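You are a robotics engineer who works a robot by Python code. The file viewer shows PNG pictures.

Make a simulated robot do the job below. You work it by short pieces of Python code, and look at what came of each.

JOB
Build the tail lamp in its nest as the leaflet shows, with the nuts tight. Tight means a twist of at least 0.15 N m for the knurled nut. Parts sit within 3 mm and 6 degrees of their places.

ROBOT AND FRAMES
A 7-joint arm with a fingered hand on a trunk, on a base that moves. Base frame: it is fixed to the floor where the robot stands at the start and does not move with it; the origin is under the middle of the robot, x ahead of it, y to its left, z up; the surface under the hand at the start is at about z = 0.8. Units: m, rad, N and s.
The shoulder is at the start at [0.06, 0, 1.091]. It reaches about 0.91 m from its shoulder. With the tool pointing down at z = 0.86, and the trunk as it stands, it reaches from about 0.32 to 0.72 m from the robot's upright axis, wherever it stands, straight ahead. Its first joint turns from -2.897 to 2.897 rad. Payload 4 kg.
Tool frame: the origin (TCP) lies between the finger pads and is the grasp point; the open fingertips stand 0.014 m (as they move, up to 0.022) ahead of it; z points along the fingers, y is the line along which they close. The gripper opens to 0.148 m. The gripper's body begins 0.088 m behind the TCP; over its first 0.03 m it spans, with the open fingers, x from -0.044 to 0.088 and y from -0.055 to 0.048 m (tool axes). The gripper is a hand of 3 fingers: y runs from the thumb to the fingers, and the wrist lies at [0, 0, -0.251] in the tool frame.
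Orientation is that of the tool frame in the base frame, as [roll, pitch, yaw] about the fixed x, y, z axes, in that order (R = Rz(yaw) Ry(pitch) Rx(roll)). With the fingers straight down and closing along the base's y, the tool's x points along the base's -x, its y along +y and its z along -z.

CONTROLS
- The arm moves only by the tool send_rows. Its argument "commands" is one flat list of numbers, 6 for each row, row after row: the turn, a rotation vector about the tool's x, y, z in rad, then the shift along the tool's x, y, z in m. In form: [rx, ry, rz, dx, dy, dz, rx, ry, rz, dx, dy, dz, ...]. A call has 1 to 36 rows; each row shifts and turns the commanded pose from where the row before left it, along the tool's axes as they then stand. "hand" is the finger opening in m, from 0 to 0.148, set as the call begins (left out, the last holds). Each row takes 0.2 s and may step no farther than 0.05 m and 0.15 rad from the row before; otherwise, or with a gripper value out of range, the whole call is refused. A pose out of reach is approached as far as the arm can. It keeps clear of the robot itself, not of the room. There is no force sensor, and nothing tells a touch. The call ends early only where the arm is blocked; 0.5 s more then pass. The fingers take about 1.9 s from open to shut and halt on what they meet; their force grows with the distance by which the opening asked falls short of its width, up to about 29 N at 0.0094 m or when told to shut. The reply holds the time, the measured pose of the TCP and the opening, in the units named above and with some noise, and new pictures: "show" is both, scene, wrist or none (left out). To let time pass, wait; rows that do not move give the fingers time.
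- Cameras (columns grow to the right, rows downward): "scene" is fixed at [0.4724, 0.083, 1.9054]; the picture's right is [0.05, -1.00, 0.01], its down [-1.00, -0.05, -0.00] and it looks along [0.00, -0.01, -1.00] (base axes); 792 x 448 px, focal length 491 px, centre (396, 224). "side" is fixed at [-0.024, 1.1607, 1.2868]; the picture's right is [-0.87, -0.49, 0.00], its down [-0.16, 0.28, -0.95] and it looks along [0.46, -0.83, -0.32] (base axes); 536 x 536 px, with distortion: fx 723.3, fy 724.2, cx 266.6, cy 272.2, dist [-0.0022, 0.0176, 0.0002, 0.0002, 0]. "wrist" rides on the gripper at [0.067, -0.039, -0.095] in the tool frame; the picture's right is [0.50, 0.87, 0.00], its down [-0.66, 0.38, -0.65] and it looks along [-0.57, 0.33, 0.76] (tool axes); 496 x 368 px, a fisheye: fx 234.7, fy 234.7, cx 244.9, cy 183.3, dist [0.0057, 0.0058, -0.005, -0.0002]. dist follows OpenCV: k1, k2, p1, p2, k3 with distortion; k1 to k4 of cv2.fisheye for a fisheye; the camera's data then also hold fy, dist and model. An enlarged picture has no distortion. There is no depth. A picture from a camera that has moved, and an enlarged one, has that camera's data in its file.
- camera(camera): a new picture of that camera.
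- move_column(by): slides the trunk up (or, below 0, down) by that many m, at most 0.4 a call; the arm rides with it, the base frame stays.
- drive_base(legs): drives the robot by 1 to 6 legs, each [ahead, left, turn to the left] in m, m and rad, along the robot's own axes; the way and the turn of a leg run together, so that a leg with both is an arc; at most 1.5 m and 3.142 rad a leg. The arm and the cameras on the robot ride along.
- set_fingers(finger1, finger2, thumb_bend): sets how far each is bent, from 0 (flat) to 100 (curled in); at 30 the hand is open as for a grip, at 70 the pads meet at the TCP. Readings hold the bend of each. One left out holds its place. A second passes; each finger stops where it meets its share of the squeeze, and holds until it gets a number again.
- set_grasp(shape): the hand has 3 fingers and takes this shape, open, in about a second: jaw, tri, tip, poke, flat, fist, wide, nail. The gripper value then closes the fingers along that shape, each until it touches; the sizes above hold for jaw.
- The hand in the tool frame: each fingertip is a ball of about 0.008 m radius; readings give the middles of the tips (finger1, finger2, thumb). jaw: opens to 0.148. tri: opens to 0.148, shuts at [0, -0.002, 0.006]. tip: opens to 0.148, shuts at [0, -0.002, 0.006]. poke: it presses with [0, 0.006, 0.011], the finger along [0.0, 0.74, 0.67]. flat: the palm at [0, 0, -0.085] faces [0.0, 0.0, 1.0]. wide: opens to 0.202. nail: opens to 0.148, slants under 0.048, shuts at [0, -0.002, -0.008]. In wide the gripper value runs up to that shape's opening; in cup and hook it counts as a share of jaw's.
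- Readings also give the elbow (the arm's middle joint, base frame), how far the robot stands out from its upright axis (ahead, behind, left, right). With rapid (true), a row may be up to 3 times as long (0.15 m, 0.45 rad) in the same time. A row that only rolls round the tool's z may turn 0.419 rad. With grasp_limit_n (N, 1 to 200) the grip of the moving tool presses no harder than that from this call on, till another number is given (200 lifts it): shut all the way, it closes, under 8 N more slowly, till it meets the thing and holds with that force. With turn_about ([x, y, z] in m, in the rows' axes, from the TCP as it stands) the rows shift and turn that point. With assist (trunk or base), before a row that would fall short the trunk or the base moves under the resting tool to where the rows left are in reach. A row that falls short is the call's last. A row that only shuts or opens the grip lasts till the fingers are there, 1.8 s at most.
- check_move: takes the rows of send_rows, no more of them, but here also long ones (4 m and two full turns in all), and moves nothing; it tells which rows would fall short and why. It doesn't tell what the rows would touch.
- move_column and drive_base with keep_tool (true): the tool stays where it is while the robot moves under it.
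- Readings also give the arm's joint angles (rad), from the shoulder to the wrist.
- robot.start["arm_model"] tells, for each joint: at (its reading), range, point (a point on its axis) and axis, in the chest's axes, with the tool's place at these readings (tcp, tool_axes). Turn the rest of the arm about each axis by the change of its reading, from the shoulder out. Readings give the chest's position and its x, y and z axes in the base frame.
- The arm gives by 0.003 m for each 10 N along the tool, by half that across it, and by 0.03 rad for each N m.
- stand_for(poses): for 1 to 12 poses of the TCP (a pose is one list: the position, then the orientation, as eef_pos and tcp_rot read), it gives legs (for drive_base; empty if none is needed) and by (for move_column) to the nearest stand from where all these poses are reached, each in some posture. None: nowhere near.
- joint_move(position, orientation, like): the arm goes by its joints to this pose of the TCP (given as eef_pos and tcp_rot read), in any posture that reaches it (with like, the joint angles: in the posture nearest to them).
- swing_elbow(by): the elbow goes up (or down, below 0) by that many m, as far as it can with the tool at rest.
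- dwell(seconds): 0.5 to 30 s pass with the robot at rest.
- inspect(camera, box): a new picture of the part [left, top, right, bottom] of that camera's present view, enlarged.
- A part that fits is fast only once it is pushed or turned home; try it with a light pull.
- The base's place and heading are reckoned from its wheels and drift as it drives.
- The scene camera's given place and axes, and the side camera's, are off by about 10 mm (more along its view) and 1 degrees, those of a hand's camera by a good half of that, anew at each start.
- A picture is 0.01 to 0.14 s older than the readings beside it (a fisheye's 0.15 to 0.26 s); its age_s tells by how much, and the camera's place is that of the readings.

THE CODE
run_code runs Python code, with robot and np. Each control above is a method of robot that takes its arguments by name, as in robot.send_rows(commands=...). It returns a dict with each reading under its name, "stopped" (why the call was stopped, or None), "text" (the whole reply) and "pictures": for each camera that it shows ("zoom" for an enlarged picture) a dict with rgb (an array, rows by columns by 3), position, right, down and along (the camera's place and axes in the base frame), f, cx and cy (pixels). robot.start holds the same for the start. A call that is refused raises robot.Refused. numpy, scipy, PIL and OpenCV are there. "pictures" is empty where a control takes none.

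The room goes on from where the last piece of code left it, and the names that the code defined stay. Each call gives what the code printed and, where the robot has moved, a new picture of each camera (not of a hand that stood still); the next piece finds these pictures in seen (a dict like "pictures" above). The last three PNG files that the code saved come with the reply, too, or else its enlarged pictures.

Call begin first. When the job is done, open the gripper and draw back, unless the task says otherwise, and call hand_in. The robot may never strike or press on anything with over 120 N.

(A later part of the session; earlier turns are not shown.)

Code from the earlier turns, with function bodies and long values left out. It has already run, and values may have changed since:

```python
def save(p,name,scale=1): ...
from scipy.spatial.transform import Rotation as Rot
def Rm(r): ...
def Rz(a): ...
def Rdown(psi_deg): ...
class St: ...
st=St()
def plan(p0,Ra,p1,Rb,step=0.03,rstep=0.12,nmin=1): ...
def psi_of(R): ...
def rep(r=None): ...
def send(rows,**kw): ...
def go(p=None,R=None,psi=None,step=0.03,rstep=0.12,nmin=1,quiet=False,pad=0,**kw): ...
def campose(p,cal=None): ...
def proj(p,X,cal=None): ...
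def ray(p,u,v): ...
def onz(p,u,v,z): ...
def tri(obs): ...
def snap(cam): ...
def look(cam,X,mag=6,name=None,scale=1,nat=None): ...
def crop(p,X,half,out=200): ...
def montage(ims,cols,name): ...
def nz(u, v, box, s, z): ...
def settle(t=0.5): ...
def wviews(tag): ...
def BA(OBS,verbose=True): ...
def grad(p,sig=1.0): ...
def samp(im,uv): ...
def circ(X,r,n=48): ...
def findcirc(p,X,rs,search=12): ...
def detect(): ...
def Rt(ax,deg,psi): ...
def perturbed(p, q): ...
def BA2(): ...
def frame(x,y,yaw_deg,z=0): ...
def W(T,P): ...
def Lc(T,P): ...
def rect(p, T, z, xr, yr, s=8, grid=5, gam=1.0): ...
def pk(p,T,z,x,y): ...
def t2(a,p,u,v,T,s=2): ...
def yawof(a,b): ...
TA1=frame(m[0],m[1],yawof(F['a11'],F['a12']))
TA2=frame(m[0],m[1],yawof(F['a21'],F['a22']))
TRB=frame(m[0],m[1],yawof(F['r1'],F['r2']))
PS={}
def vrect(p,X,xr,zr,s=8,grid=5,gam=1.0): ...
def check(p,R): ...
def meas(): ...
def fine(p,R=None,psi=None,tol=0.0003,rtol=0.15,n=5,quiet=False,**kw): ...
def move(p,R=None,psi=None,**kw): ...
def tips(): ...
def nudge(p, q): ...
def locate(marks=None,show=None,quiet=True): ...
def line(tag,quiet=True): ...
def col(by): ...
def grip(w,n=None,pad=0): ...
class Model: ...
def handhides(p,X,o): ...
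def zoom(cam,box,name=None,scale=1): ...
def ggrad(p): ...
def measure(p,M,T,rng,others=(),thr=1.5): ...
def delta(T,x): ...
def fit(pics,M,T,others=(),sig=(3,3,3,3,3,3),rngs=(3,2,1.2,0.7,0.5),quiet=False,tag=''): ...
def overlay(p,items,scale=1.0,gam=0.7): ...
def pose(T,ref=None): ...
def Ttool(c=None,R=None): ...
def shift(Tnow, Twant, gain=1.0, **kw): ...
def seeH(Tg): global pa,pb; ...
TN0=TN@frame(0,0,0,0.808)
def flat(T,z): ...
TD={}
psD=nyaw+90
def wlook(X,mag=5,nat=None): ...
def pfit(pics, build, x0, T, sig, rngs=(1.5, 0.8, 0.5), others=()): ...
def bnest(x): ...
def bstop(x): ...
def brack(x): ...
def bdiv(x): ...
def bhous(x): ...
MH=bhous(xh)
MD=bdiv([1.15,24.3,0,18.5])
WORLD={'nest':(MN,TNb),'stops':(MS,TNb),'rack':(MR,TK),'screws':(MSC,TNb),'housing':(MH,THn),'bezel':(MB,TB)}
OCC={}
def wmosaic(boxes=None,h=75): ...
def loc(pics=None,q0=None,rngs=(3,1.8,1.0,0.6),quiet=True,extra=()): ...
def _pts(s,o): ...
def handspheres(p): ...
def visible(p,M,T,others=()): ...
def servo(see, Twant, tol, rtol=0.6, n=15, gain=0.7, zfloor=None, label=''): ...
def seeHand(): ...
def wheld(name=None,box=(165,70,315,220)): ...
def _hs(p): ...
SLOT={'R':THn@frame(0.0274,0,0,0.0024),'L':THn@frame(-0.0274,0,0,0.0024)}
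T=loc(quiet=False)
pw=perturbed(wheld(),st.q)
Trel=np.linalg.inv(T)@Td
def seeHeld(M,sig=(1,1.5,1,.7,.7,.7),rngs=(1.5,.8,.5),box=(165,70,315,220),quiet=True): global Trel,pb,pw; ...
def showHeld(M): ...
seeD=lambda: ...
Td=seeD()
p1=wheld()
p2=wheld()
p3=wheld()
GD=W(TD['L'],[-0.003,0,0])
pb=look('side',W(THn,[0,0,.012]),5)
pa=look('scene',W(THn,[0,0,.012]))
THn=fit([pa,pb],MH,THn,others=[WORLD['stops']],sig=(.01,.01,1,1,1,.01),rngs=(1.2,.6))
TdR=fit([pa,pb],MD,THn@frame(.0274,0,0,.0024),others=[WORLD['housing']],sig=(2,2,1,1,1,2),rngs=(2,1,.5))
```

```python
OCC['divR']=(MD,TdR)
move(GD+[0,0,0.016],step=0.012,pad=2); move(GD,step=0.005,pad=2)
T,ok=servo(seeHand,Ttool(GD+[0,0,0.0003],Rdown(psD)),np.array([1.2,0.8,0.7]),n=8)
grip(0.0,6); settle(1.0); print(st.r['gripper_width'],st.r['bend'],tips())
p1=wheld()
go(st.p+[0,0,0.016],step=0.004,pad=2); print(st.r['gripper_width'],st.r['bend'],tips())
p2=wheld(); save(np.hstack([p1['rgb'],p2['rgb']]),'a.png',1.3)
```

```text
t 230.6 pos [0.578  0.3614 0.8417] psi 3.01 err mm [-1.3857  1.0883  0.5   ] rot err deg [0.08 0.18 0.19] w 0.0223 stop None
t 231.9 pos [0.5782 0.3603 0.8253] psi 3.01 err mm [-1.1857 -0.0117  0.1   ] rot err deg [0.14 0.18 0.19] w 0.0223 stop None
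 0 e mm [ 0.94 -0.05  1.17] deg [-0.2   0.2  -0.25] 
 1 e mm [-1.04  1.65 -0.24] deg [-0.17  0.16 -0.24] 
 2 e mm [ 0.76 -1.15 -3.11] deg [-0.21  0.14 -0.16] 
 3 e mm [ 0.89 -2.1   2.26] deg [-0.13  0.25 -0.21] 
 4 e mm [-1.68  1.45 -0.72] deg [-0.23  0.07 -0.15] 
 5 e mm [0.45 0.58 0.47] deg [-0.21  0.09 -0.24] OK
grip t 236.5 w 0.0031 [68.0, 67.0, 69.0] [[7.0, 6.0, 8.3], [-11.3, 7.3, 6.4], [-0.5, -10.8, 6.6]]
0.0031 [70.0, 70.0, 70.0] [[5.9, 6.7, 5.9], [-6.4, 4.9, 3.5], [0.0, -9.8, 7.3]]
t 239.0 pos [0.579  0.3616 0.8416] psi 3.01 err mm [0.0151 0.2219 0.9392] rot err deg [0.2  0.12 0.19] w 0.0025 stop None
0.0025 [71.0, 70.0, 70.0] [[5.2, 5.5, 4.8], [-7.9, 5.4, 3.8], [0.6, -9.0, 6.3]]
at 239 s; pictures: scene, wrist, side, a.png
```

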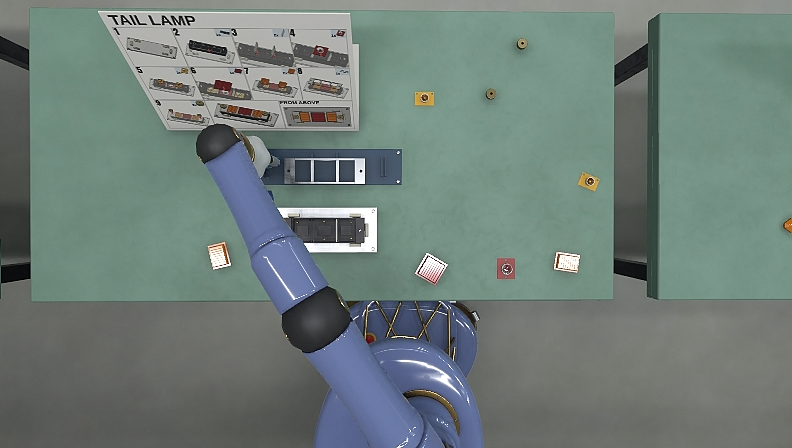

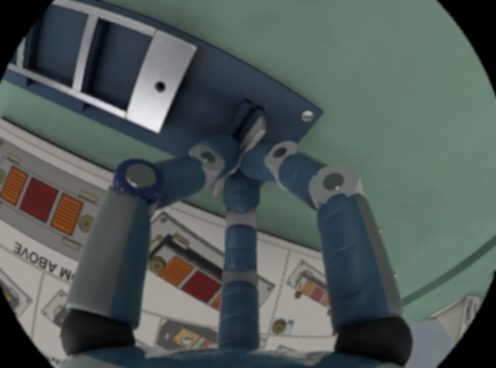

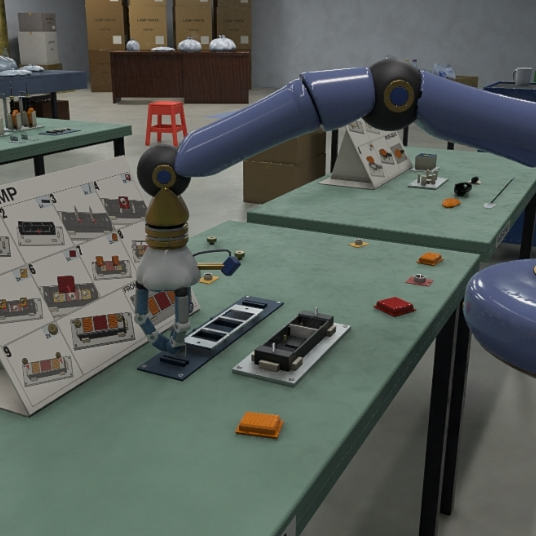

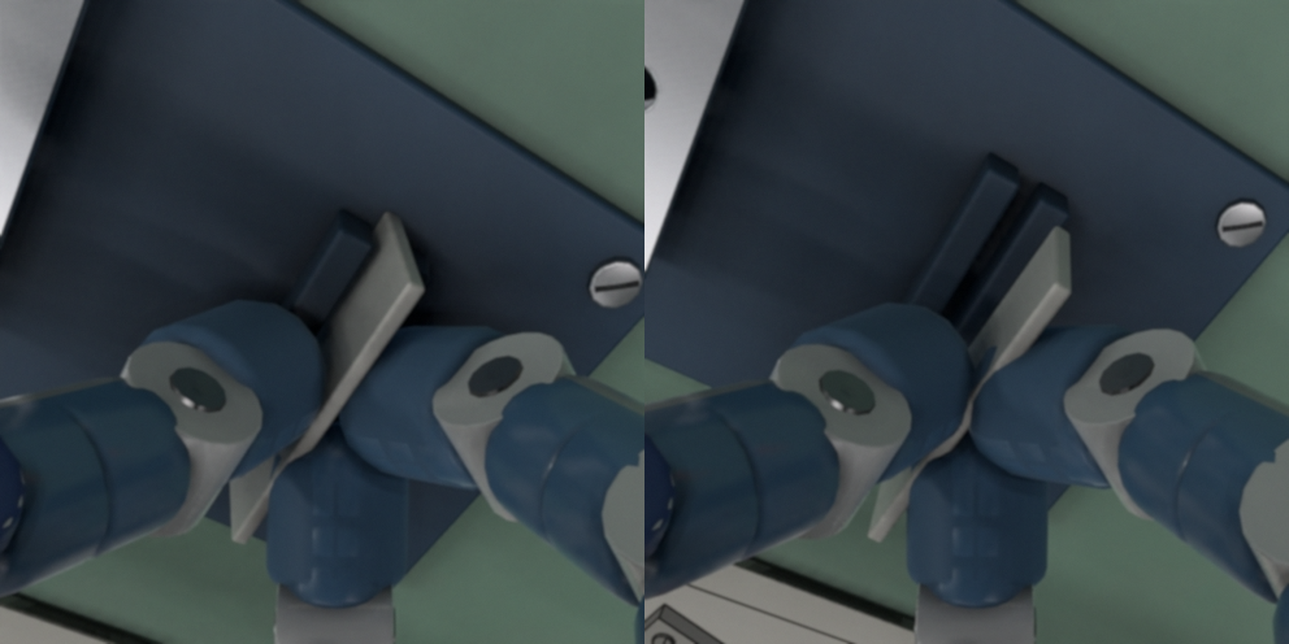

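```python
def servo(see,Twant,tol,rtol=0.6,n=15,label='',hop=0.003,accept=None):
    # The arm lands with about 1 mm of scatter: aim by the mean offset, and land anew until it is within tol
    B=[]; u=np.zeros(6); tol=np.array(tol,float)
    for i in range(n):
        T=see(); E=np.linalg.inv(Twant)@T; e=E[:3,3]*1000; er=np.degrees(Rot.from_matrix(E[:3,:3]).as_rotvec())
        ok=(abs(e)<=tol).all() and (abs(er)<=rtol).all()
        if accept: ok=accept(e,er)
        print(label,i,'e mm',e.round(2),'deg',er.round(2),'OK' if ok else '')
        if ok or i==n-1: return T,ok
        x=np.concatenate([er,e]); B.append(x-u)
        if i==0 and np.linalg.norm(e)<2: un=-0.6*x
        else: un=-np.mean(B[-5:],0)
        if i==0 and np.linalg.norm(e)>4: B=[]
        d=un-u; d[:3]=np.where(abs(d[:3])<0.08,0,d[:3]); u=u+d
        if np.linalg.norm(d[3:])<0.9 and hop:
            go(st.p+[0,0,hop],quiet=True); st_p=st.p-[0,0,hop]
            C=Ttool(st_p,st.R)
        else: C=Ttool(st.p,st.R)
        D=delta(Twant,np.concatenate([np.radians(d[:3]),d[3:]/1000]))@np.linalg.inv(Twant); N=D@C
        st.Rd=N[:3,:3]; go(N[:3,3],R=N[:3,:3],step=0.005,pad=2,quiet=True)
SLOT={'L':THn@frame(-0.0274,0,0,0.0032)}
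go(st.p+[0,0,0.035],step=0.015,quiet=True)
Tw=SLOT['L']@frame(0,0,0,0.036)@np.linalg.inv(Trel)
move(Tw[:3,3],R=Tw[:3,:3],step=0.02,pad=2); settle(); print(tips())
Td=seeHeld(MD,sig=(3,8,4,2,2,1.5),rngs=(3,2,1.2,.7,.5),quiet=False); print(pose(Td,SLOT['L'])); showHeld(MD)
```

```text
t 242.3 pos [0.4447 0.2506 0.8701] psi 3.52 err mm [ 0.9318 -0.4938  1.9591] rot err deg [ 0.2   0.07 -0.11] w 0.0024 stop None
[[5.2, 5.5, 4.8], [-6.8, 5.0, 3.7], [0.6, -9.0, 6.3]]
 fit n 170 med 0.06 d deg [ 0.44  1.53 -1.55] mm [-0.23  0.01  0.18] sd [0.18 0.26 0.17] [0.07 0.06 0.06]
mm [-0.94  0.48 38.69] deg [ 0.11  1.72 -1.62]
at 243 s; pictures: scene, wrist, side, a.png, b.png
```

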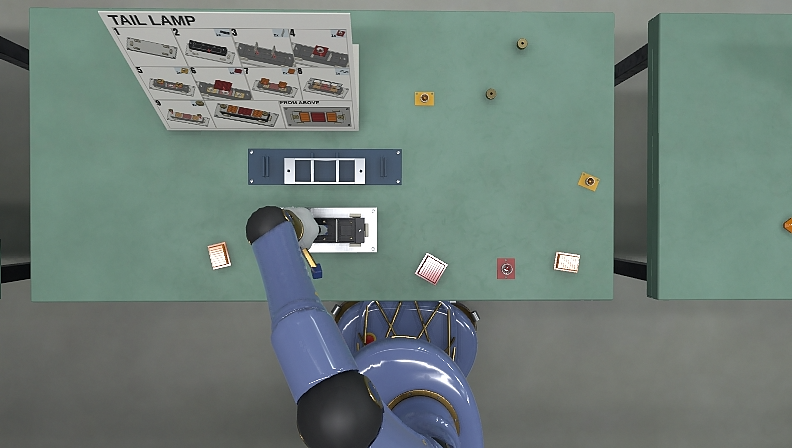

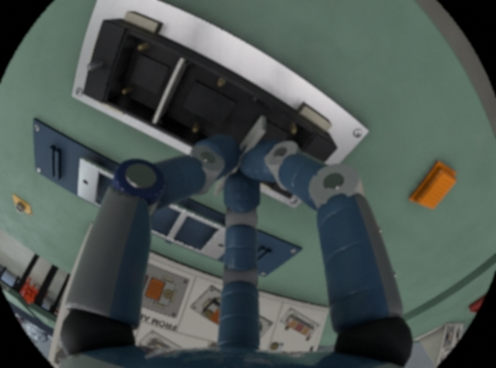

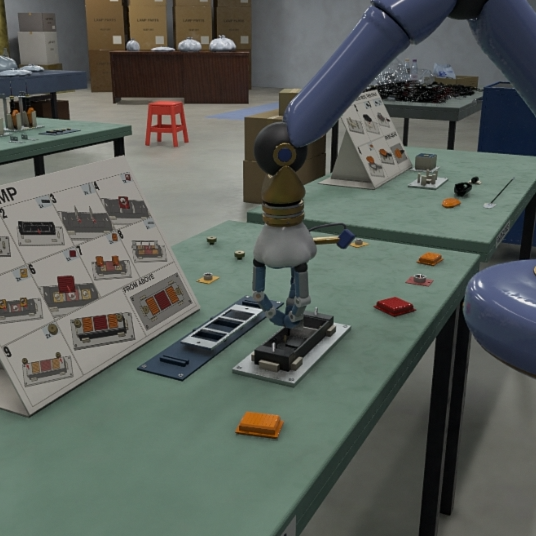

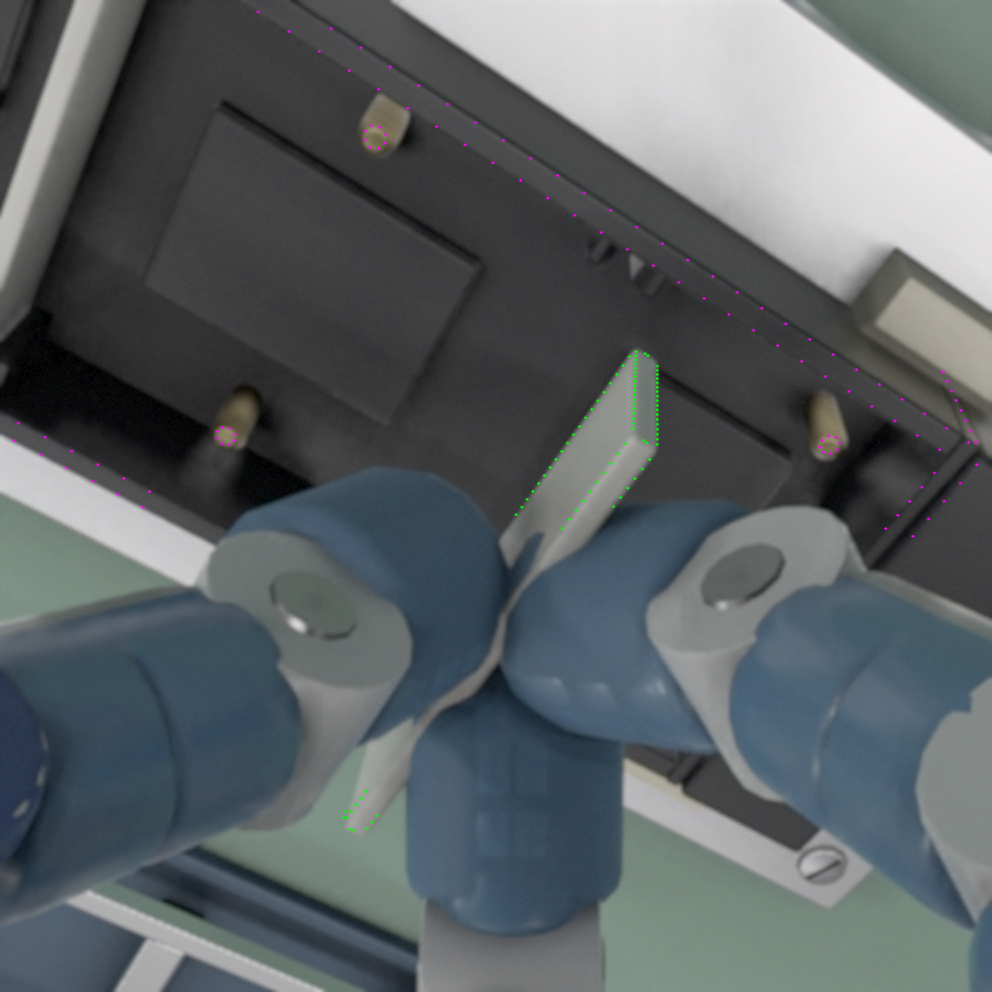

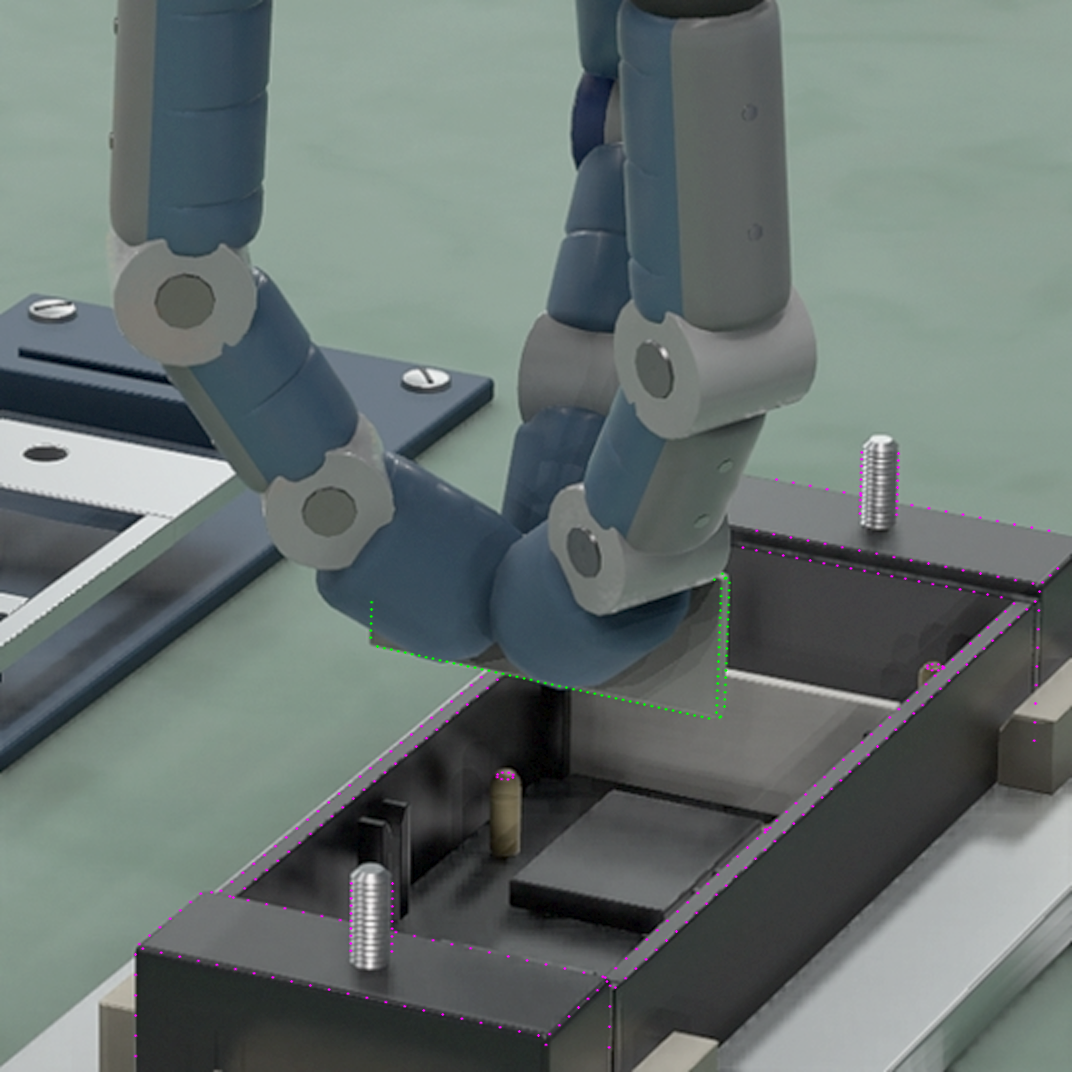

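```python
shift(Td,SLOT['L']@frame(0,0,0,0.0225),pad=2)
Td,ok=servo(seeD,SLOT['L']@frame(0,0,0,0.0215),[0.9,0.55,1.5],rtol=0.8,n=8)
if ok:
    e=Lc(SLOT['L'],Td[:3,3]); p1=pw
    go(st.p+THn[:3,:3]@[-e[0]*.4,-e[1]*.4,-0.008],step=0.004,pad=2); Td=seeD(); print(pose(Td,SLOT['L']),'rel',pose(Trel),tips())
    showHeld(MD)
```

```text
0 e mm [ 2.37  0.   -0.5 ] deg [-0.78 -0.51 -0.24] 
 1 e mm [-1.59 -0.08  0.88] deg [-0.52  0.41  0.38] 
 2 e mm [-0.82  0.33  0.47] deg [0.55 0.53 0.22] OK
t 246.6 pos [0.4417 0.2522 0.8454] psi 5.21 err mm [-1.0745  0.4082  1.4695] rot err deg [ 0.15  0.14 -0.02] w 0.0024 stop None
mm [-0.85 -0.55 13.86] deg [ 1.21 -0.94  0.45] rel mm [-1.21 -1.52 21.09] deg [-178.03   -4.36  -88.22] [[5.2, 5.5, 4.8], [-6.8, 5.0, 3.7], [0.6, -9.0, 6.3]]
at 247 s; pictures: scene, wrist, side, a.png, b.png
```

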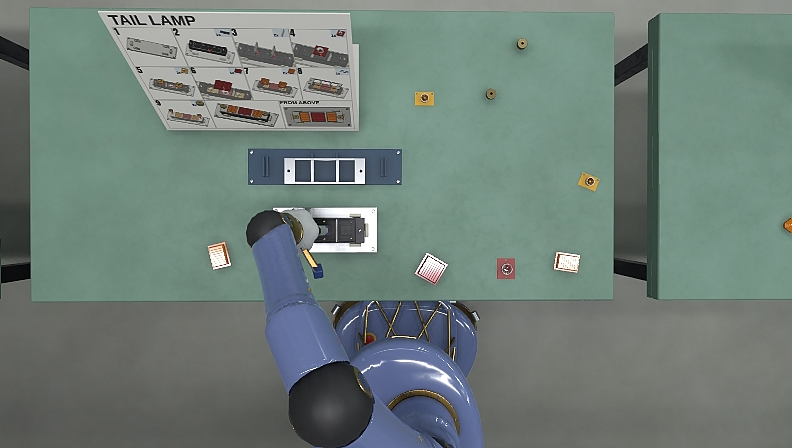

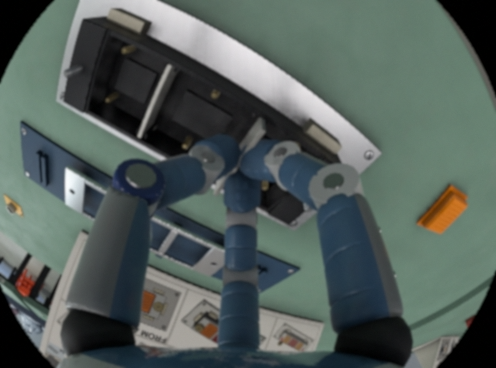

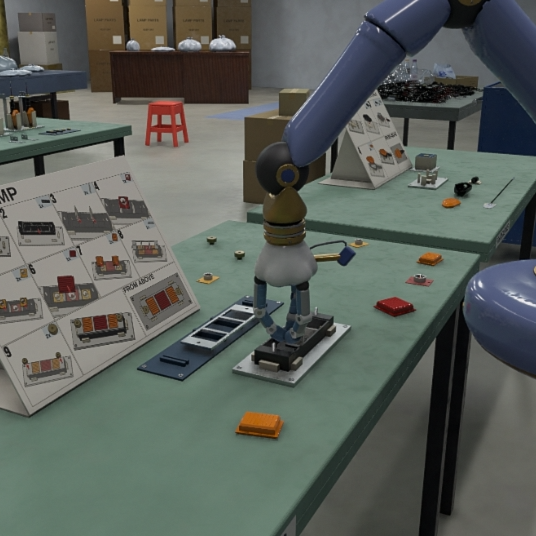

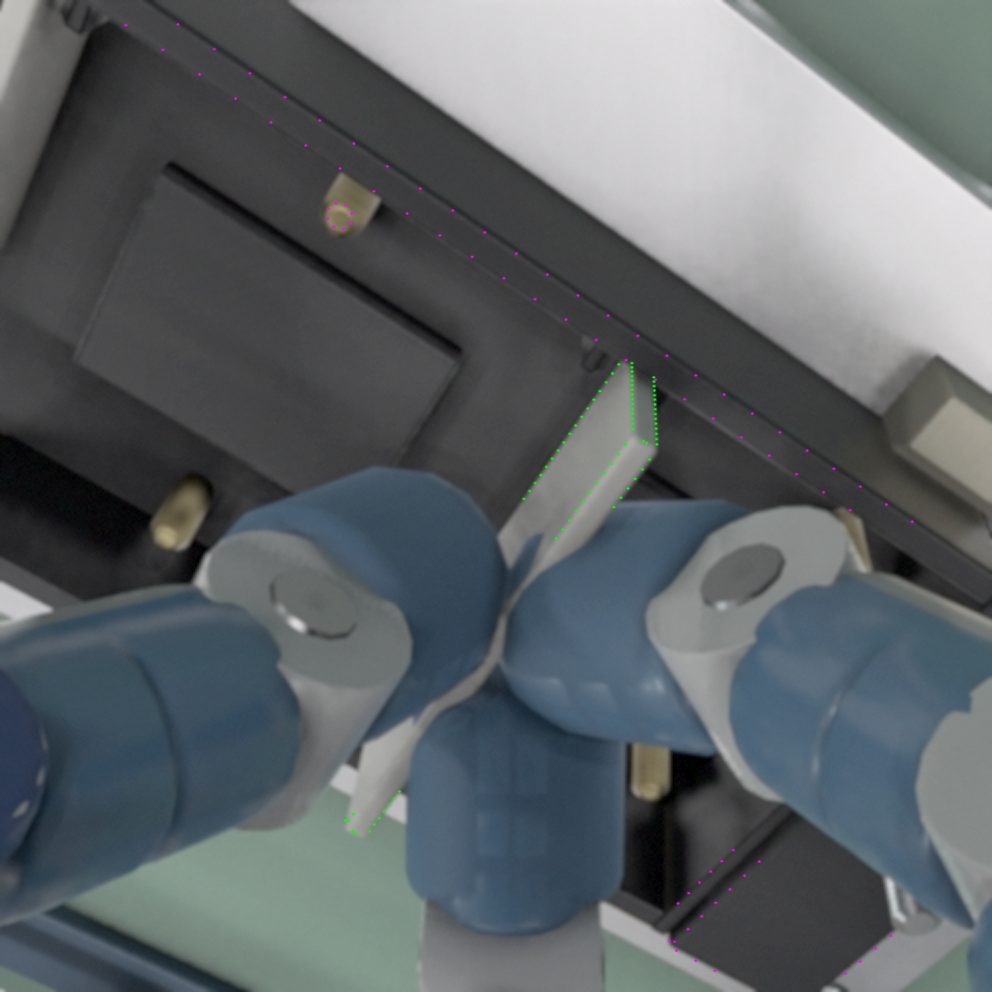

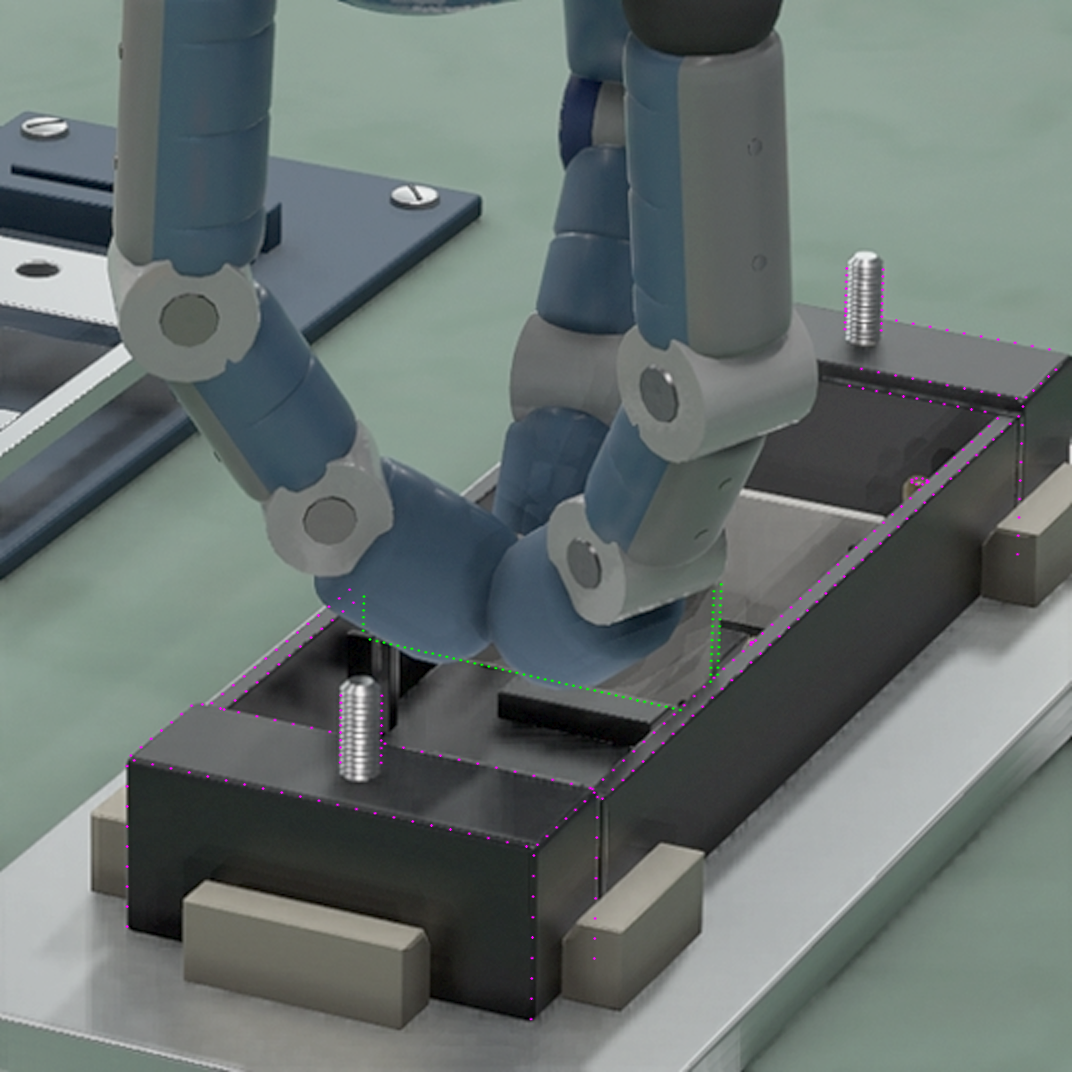

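```python
go(st.p+THn[:3,:3]@[0.0007,0.0004,-0.0105],step=0.0035,pad=2); print(tips())
p1=wheld()
grip(0.011); settle(); print(tips()); p2=wheld()
go(st.p+[0,0,0.03],step=0.006,pad=1)
p3=wheld(); save(np.hstack([p1['rgb'],p2['rgb'],p3['rgb']]),'a.png')
go(st.p+[0,0,0.04],hand=0.04,quiet=True)
move([0.42,-0.10,0.92],psi=0,pad=1)
def seeHousing():
    global THn,pa,pb
    pb=look('side',W(THn,[0,0,.012]),5); pa=look('scene',W(THn,[0,0,.012]))
    THn=fit([pa,pb],MH,flat(THn,0.808),others=[WORLD['stops']]+list(OCC.values()),sig=(.01,.01,1,1,1,.01),rngs=(1.5,1,.5),quiet=True); WORLD['housing']=(MH,THn); print('housing',pose(THn,TN0))
seeHousing()
for k,sx in (('divR',.0274),('divL',-.0274)):
    T=fit([pa,pb],MD,THn@frame(sx,0,0,.0032),others=[WORLD['housing']],sig=(2,2,1,1,1,2),rngs=(2,1,.5),quiet=True); print(k,pose(T,THn)); OCC[k]=(MD,T)
save(overlay(pb,[OCC['divL'],OCC['divR']],2),'b.png'); save(rect(pa,THn,0.014,(-100,100),(-40,40),7,gam=0.6),'c.png')
```

```text
t 247.9 pos [0.4428 0.2519 0.8336] psi 5.21 err mm [-0.4069  0.7832  0.1699] rot err deg [ 0.15  0.14 -0.02] w 0.0024 stop None
[[5.2, 5.5, 4.8], [-6.8, 5.0, 3.7], [0.6, -9.0, 6.3]]
grip t 249.2 w 0.0116 [68.0, 68.0, 67.0] [[9.7, 6.8, 5.5], [-11.1, 5.4, 6.2], [0.3, -14.4, 6.1]]
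[[11.4, 7.1, 6.3], [-11.4, 6.1, 6.6], [0.3, -14.4, 6.1]]
t 251.1 pos [0.4419 0.2518 0.8631] psi 5.21 err mm [-1.3069  0.6832 -0.3301] rot err deg [ 0.15  0.14 -0.02] w 0.0121 stop None
t 254.8 pos [ 0.4191 -0.1008  0.9204] psi 0.32 err mm [-0.9 -0.8  0.4] rot err deg [0.38 0.17 0.32] w 0.0412 stop None
housing mm [ 0.34 -0.42  0.  ] deg [-0.    0.    0.05]
divR mm [27.37 -0.33  3.25] deg [ 0.05  0.09 -0.09]
divL mm [-27.59  -0.2    3.12] deg [-0.08  0.71 -0.09]
at 255 s; pictures: scene, wrist, side, a.png, b.png, c.png
```

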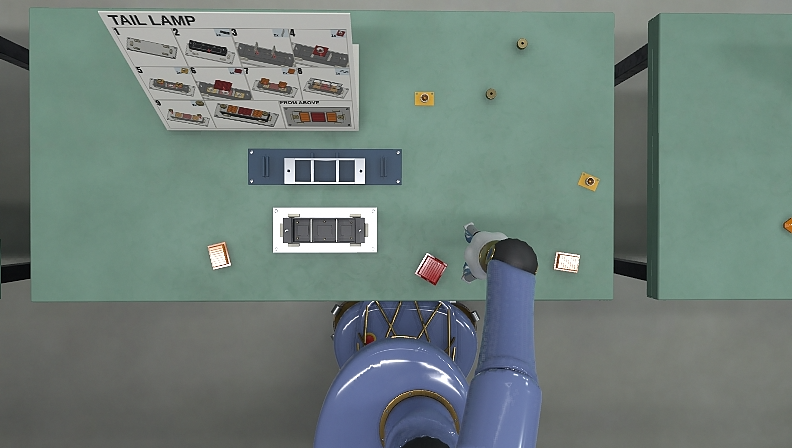

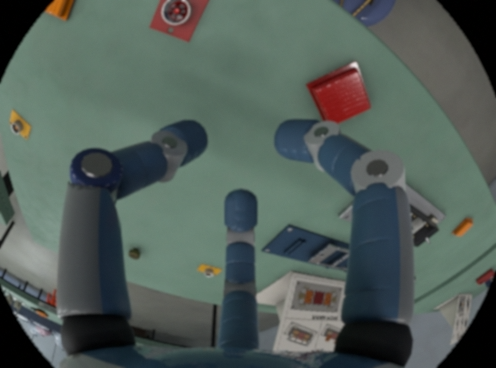

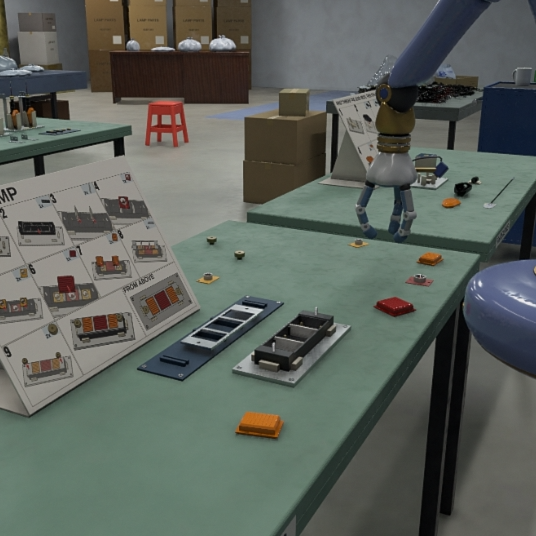

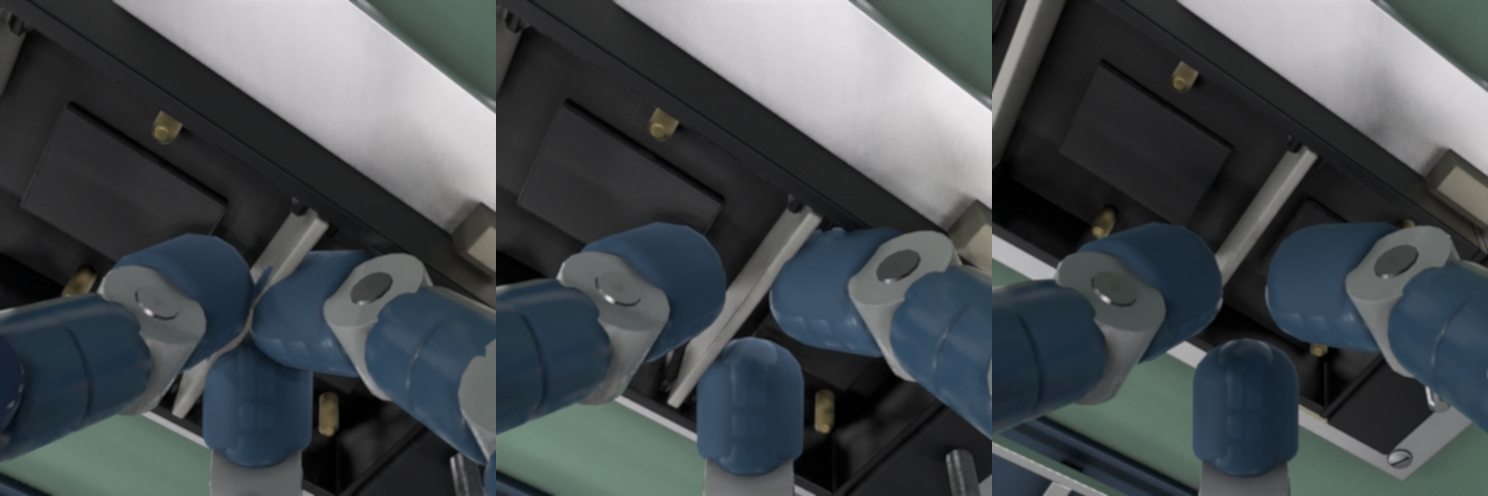

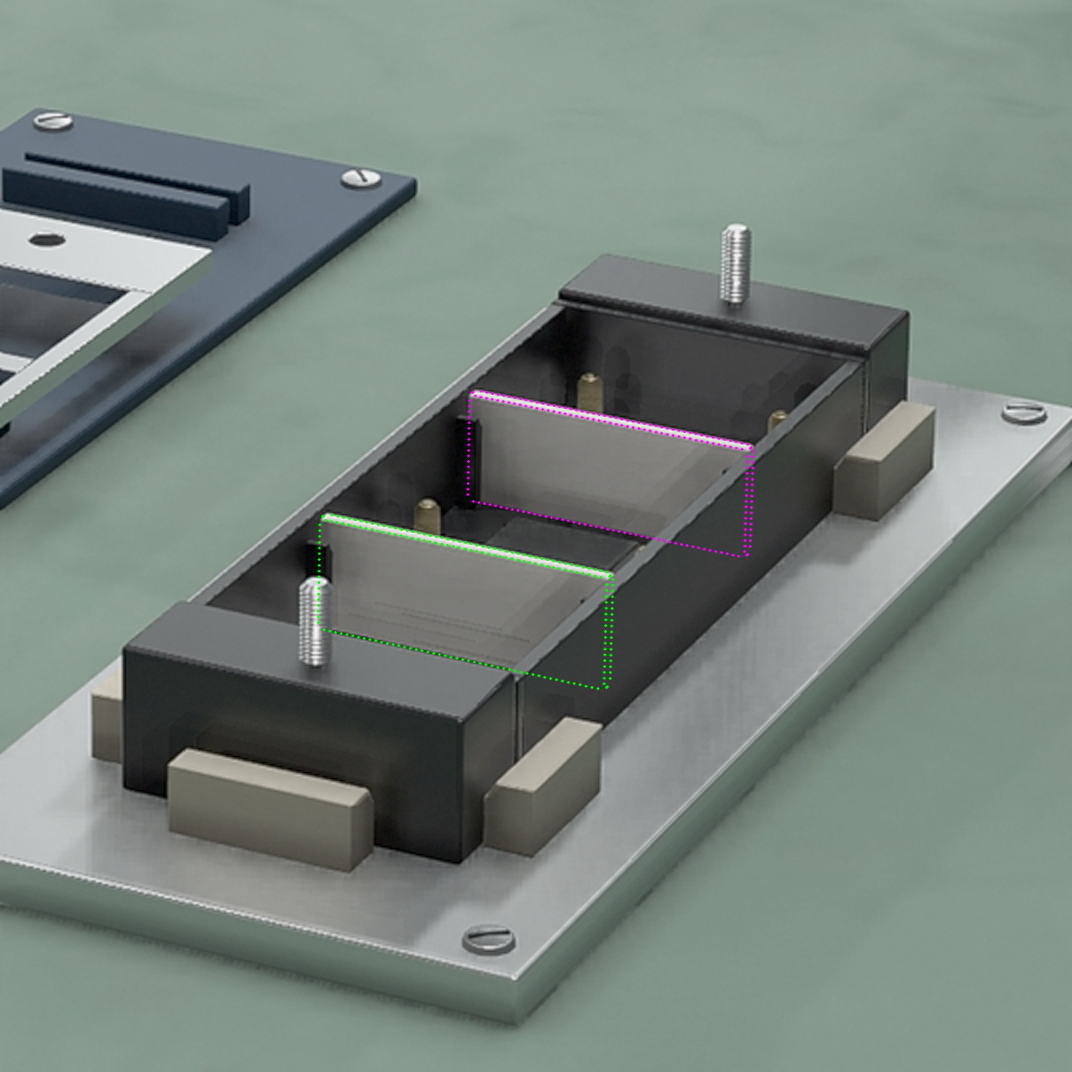

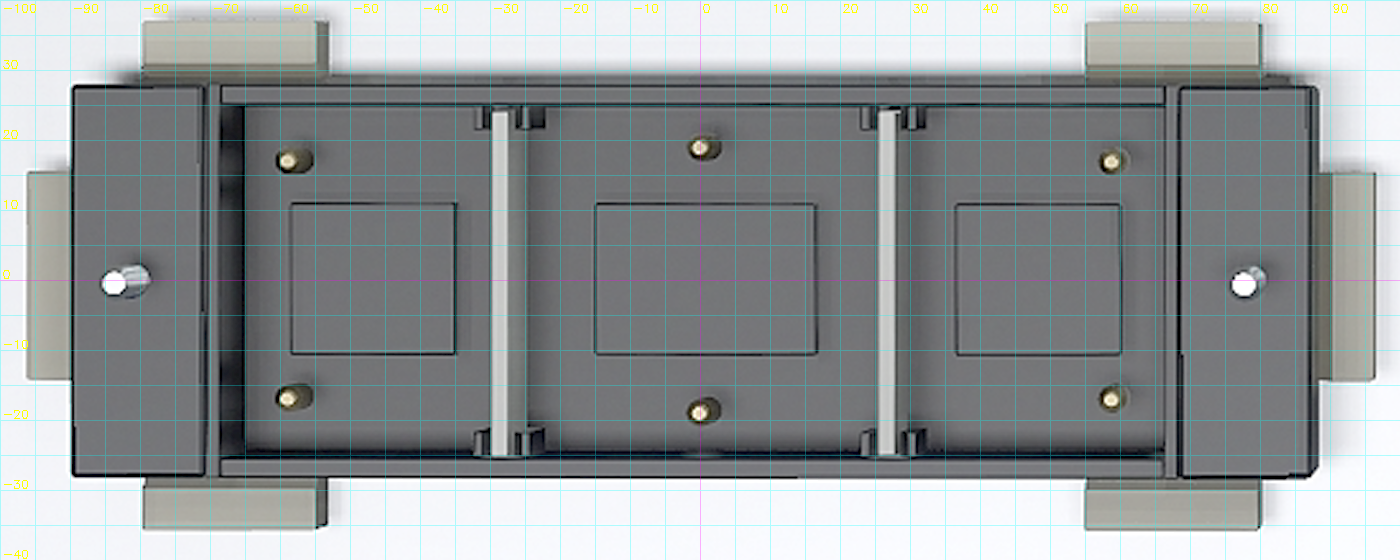

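```python
def bboard(x,red):
    a,b,t,hx,hy,hr,R,H=x
    M=Model(); M.box(-a,a,-b,b,0,t,edges='t',ds=1.2)
    for sg in (1,-1): M.circle(sg*hx,hy,t,hr,20)
    M.circle(0,0,H,R,48); M.circle(0,0,H,R-1.3,40); M.rod(0,0,t,H-0.1,R); return M
TRB0=TRB@frame(0,0,0,0.8); TA10=TA1@frame(0,-.011,0,0.8); TA20=TA2@frame(0,-.011,0,0.8)
for n in ('RB','A1','A2'):
    for p in PS[n]: p.pop('tips',None)
xr=np.array([23.5,19.9,1.6,19.0,0,2.4,12,11.7]); xa=np.array([21,15,1.6,17,11,2.4,9,11.7])
fl=(.01,.01,1,1,1,.01)
for it in range(2):
    TRB0=fit(PS['RB'],bboard(xr,1),TRB0,sig=fl,rngs=(1,.5)); xr=pfit(PS['RB'],lambda x:bboard(x,1),xr,TRB0,[.3,.3,.1,.2,.01,.2,.2,.3],rngs=(.6,.4))
    TA10=fit(PS['A1'],bboard(xa,0),TA10,sig=fl,rngs=(1,.5)); xa=pfit(PS['A1'],lambda x:bboard(x,0),xa,TA10,[.3,.3,.1,.2,.2,.2,.2,.3],rngs=(.6,.4))
MRB=bboard(xr,1); MAB=bboard(xa,0); TA20=fit(PS['A2'],MAB,TA20,sig=fl,rngs=(1,.5))
print(pose(TRB0),pose(TA10),pose(TA20))
def yaw(T): return np.degrees(np.arctan2(T[1,0],T[0,0]))
# rebase the commanded turn by the steady offset in the readings
st.R=Rot.from_rotvec(np.radians([0.25,0.15,0.25])).as_matrix()@st.R
GB=W(TRB0,[0,0,0.0016+0.0147+0.004]); psB=yaw(TRB0)+180
move(GB+[0,0,0.05],psi=psB,hand=0.036,pad=1); move(GB+[0,0,0.012],step=0.01,pad=2); settle()
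def seeRel(M,T,box=(165,50,315,200),quiet=True,sig=(.15,.15,.5,1.5,1.5,1.5),rngs=(3,2,1,.5)):
    # hand pose from how a part of known place looks in the wrist camera
    global pw
    pw=wheld(box=box); Ta=fit([pw],M,T,sig=sig,rngs=rngs,quiet=quiet); st.Ta=Ta
    return T@np.linalg.inv(Ta)@Ttool()
T=seeRel(MRB,TRB0,quiet=False); print(pose(T,TRB0)); save(overlay(pw,[(MRB,st.Ta)],2),'a.png')
```

```text
fit n 559 med 0.09 d deg [ 0.   -0.    0.01] mm [-0.01 -0.21 -0.  ] sd [0.01 0.01 0.1 ] [0.02 0.03 0.01]
sizes [23.49 19.85  1.61 19.05  0.23  2.34 11.96 11.57] med 0.075 531
 fit n 490 med 0.10 d deg [ 0.   -0.    0.03] mm [-0.01  0.04 -0.  ] sd [0.01 0.01 0.12] [0.03 0.03 0.01]
sizes [20.97 14.95  1.51 17.   11.07  2.39  9.01 11.8 ] med 0.064 454
 fit n 555 med 0.07 d deg [ 0.   -0.   -0.01] mm [ 0.01 -0.01 -0.  ] sd [0.01 0.01 0.1 ] [0.02 0.03 0.01]
sizes [23.49 19.86  1.61 19.07  0.23  2.34 11.95 11.56] med 0.07 531
 fit n 482 med 0.08 d deg [ 0.   -0.   -0.07] mm [-0.01  0.02 -0.  ] sd [0.01 0.01 0.11] [0.03 0.02 0.01]
sizes [20.98 14.93  1.5  17.   11.05  2.39  9.01 11.79] med 0.066 454
 fit n 482 med 0.10 d deg [ 0.   -0.    0.04] mm [-0.04 -0.01  0.  ] sd [0.01 0.01 0.12] [0.03 0.03 0.01]
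mm [ 378.85 -187.61  800.  ] deg [   0.     -0.   -177.26] mm [748.98  14.52 800.  ] deg [  0.    -0.   -87.18] mm [ 582.94 -364.28  800.  ] deg [   0.     -0.   -109.46]
t 256.3 pos [ 0.3777 -0.1863  0.8726] psi 2.61 err mm [-1.1464  1.3067  2.3018] rot err deg [ 0.16 -0.16 -0.12] w 0.0351 stop None
t 257.6 pos [ 0.3777 -0.1873  0.8327] psi 2.61 err mm [-1.1464  0.3067  0.4018] rot err deg [ 0.16 -0.16 -0.12] w 0.035 stop None
 fit n 6 med 0.10 d deg [-0.  -0.   0.1] mm [-1.09  1.    0.45] sd [0.15 0.15 0.49] [0.72 0.26 1.33]
mm [ 2.12 -1.26 32.35] deg [179.96   0.18  -0.22]
at 258 s; pictures: scene, wrist, side, a.png
```

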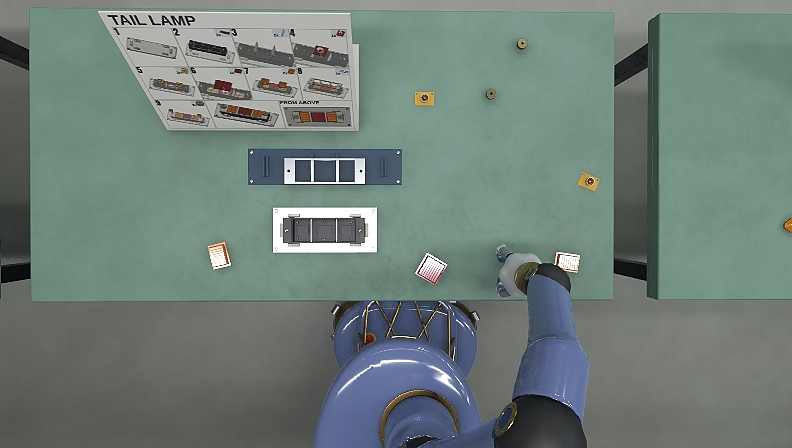

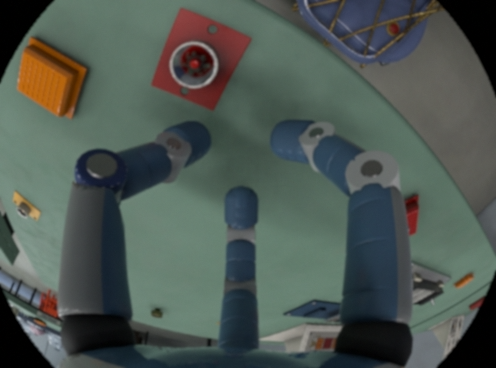

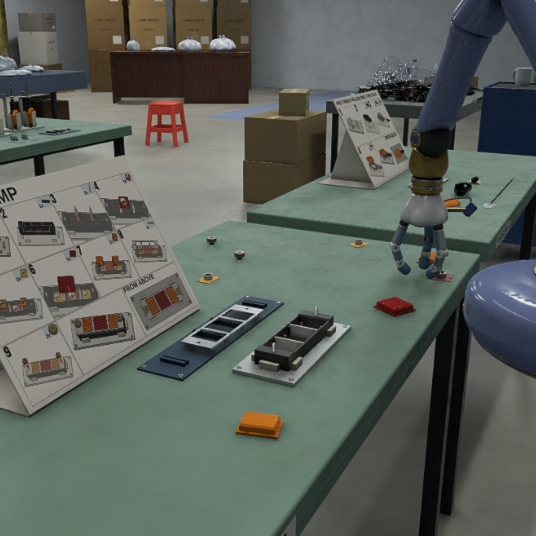

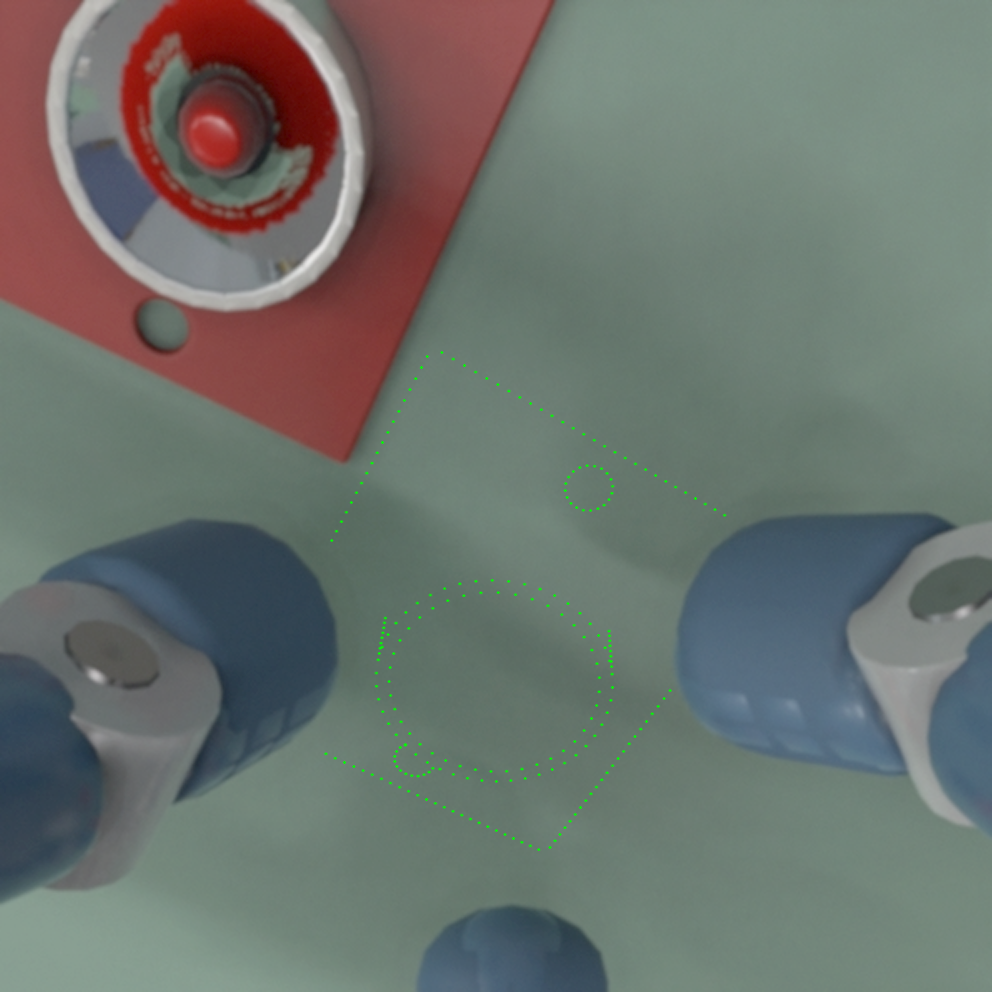

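```python
print(st.r['text'])
ps_=look('side',TRB0[:3,3],6)
move(GB+[0,0,0.07],step=0.015); move([0.48,-0.02,0.93],psi=0,pad=1)
pa=zoom('scene',[480,235,612,310],'a.png',1.6); pb=look('side',TRB0[:3,3],6); save(np.hstack([ps_['rgb'],pb['rgb']]),'b.png',1.3)
```

```text
t: 258.1
eef_pos: [0.3778, -0.1874, 0.8328]
tcp_rot: [3.141, 0.003, -3.096]
gripper_width: 0.035
shape: jaw
bend: [60.0, 60.0, 61.0]
fingertips: [[0.0238, 0.0129, 0.0061], [-0.023, 0.0133, 0.0059], [0.0005, -0.0259, 0.0057]]
joint angles: [0.468, 0.534, -0.075, 2.182, 0.096, 0.428, -2.234]
elbow: [0.2379, -0.0943, 1.3631]
trunk travel left (down, up): [-0.526, 0.064]
robot x, y, heading: [-0.0021, 0.0014, 0.002]
stands out: [0.44, 0.285, 0.325, 0.261]
chest position: [0.0007, -0.0002, 1.0904]
chest axes: [[1.0, 0.0, -0.0001], [0.0, 1.0, 0.0], [0.0001, 0.0, 1.0]]
t 259.4 pos [ 0.3781 -0.1882  0.8896] psi 2.61 err mm [-0.7464 -0.5933 -0.6982] rot err deg [ 0.04 -0.23 -0.12] w 0.035 stop None
t 261.3 pos [ 0.4791 -0.0204  0.9319] psi -0.15 err mm [-0.9 -0.4  1.9] rot err deg [-0.21 -0.17 -0.15] w 0.035 stop None
at 261 s; pictures: scene, wrist, side, a.png, b.png
```

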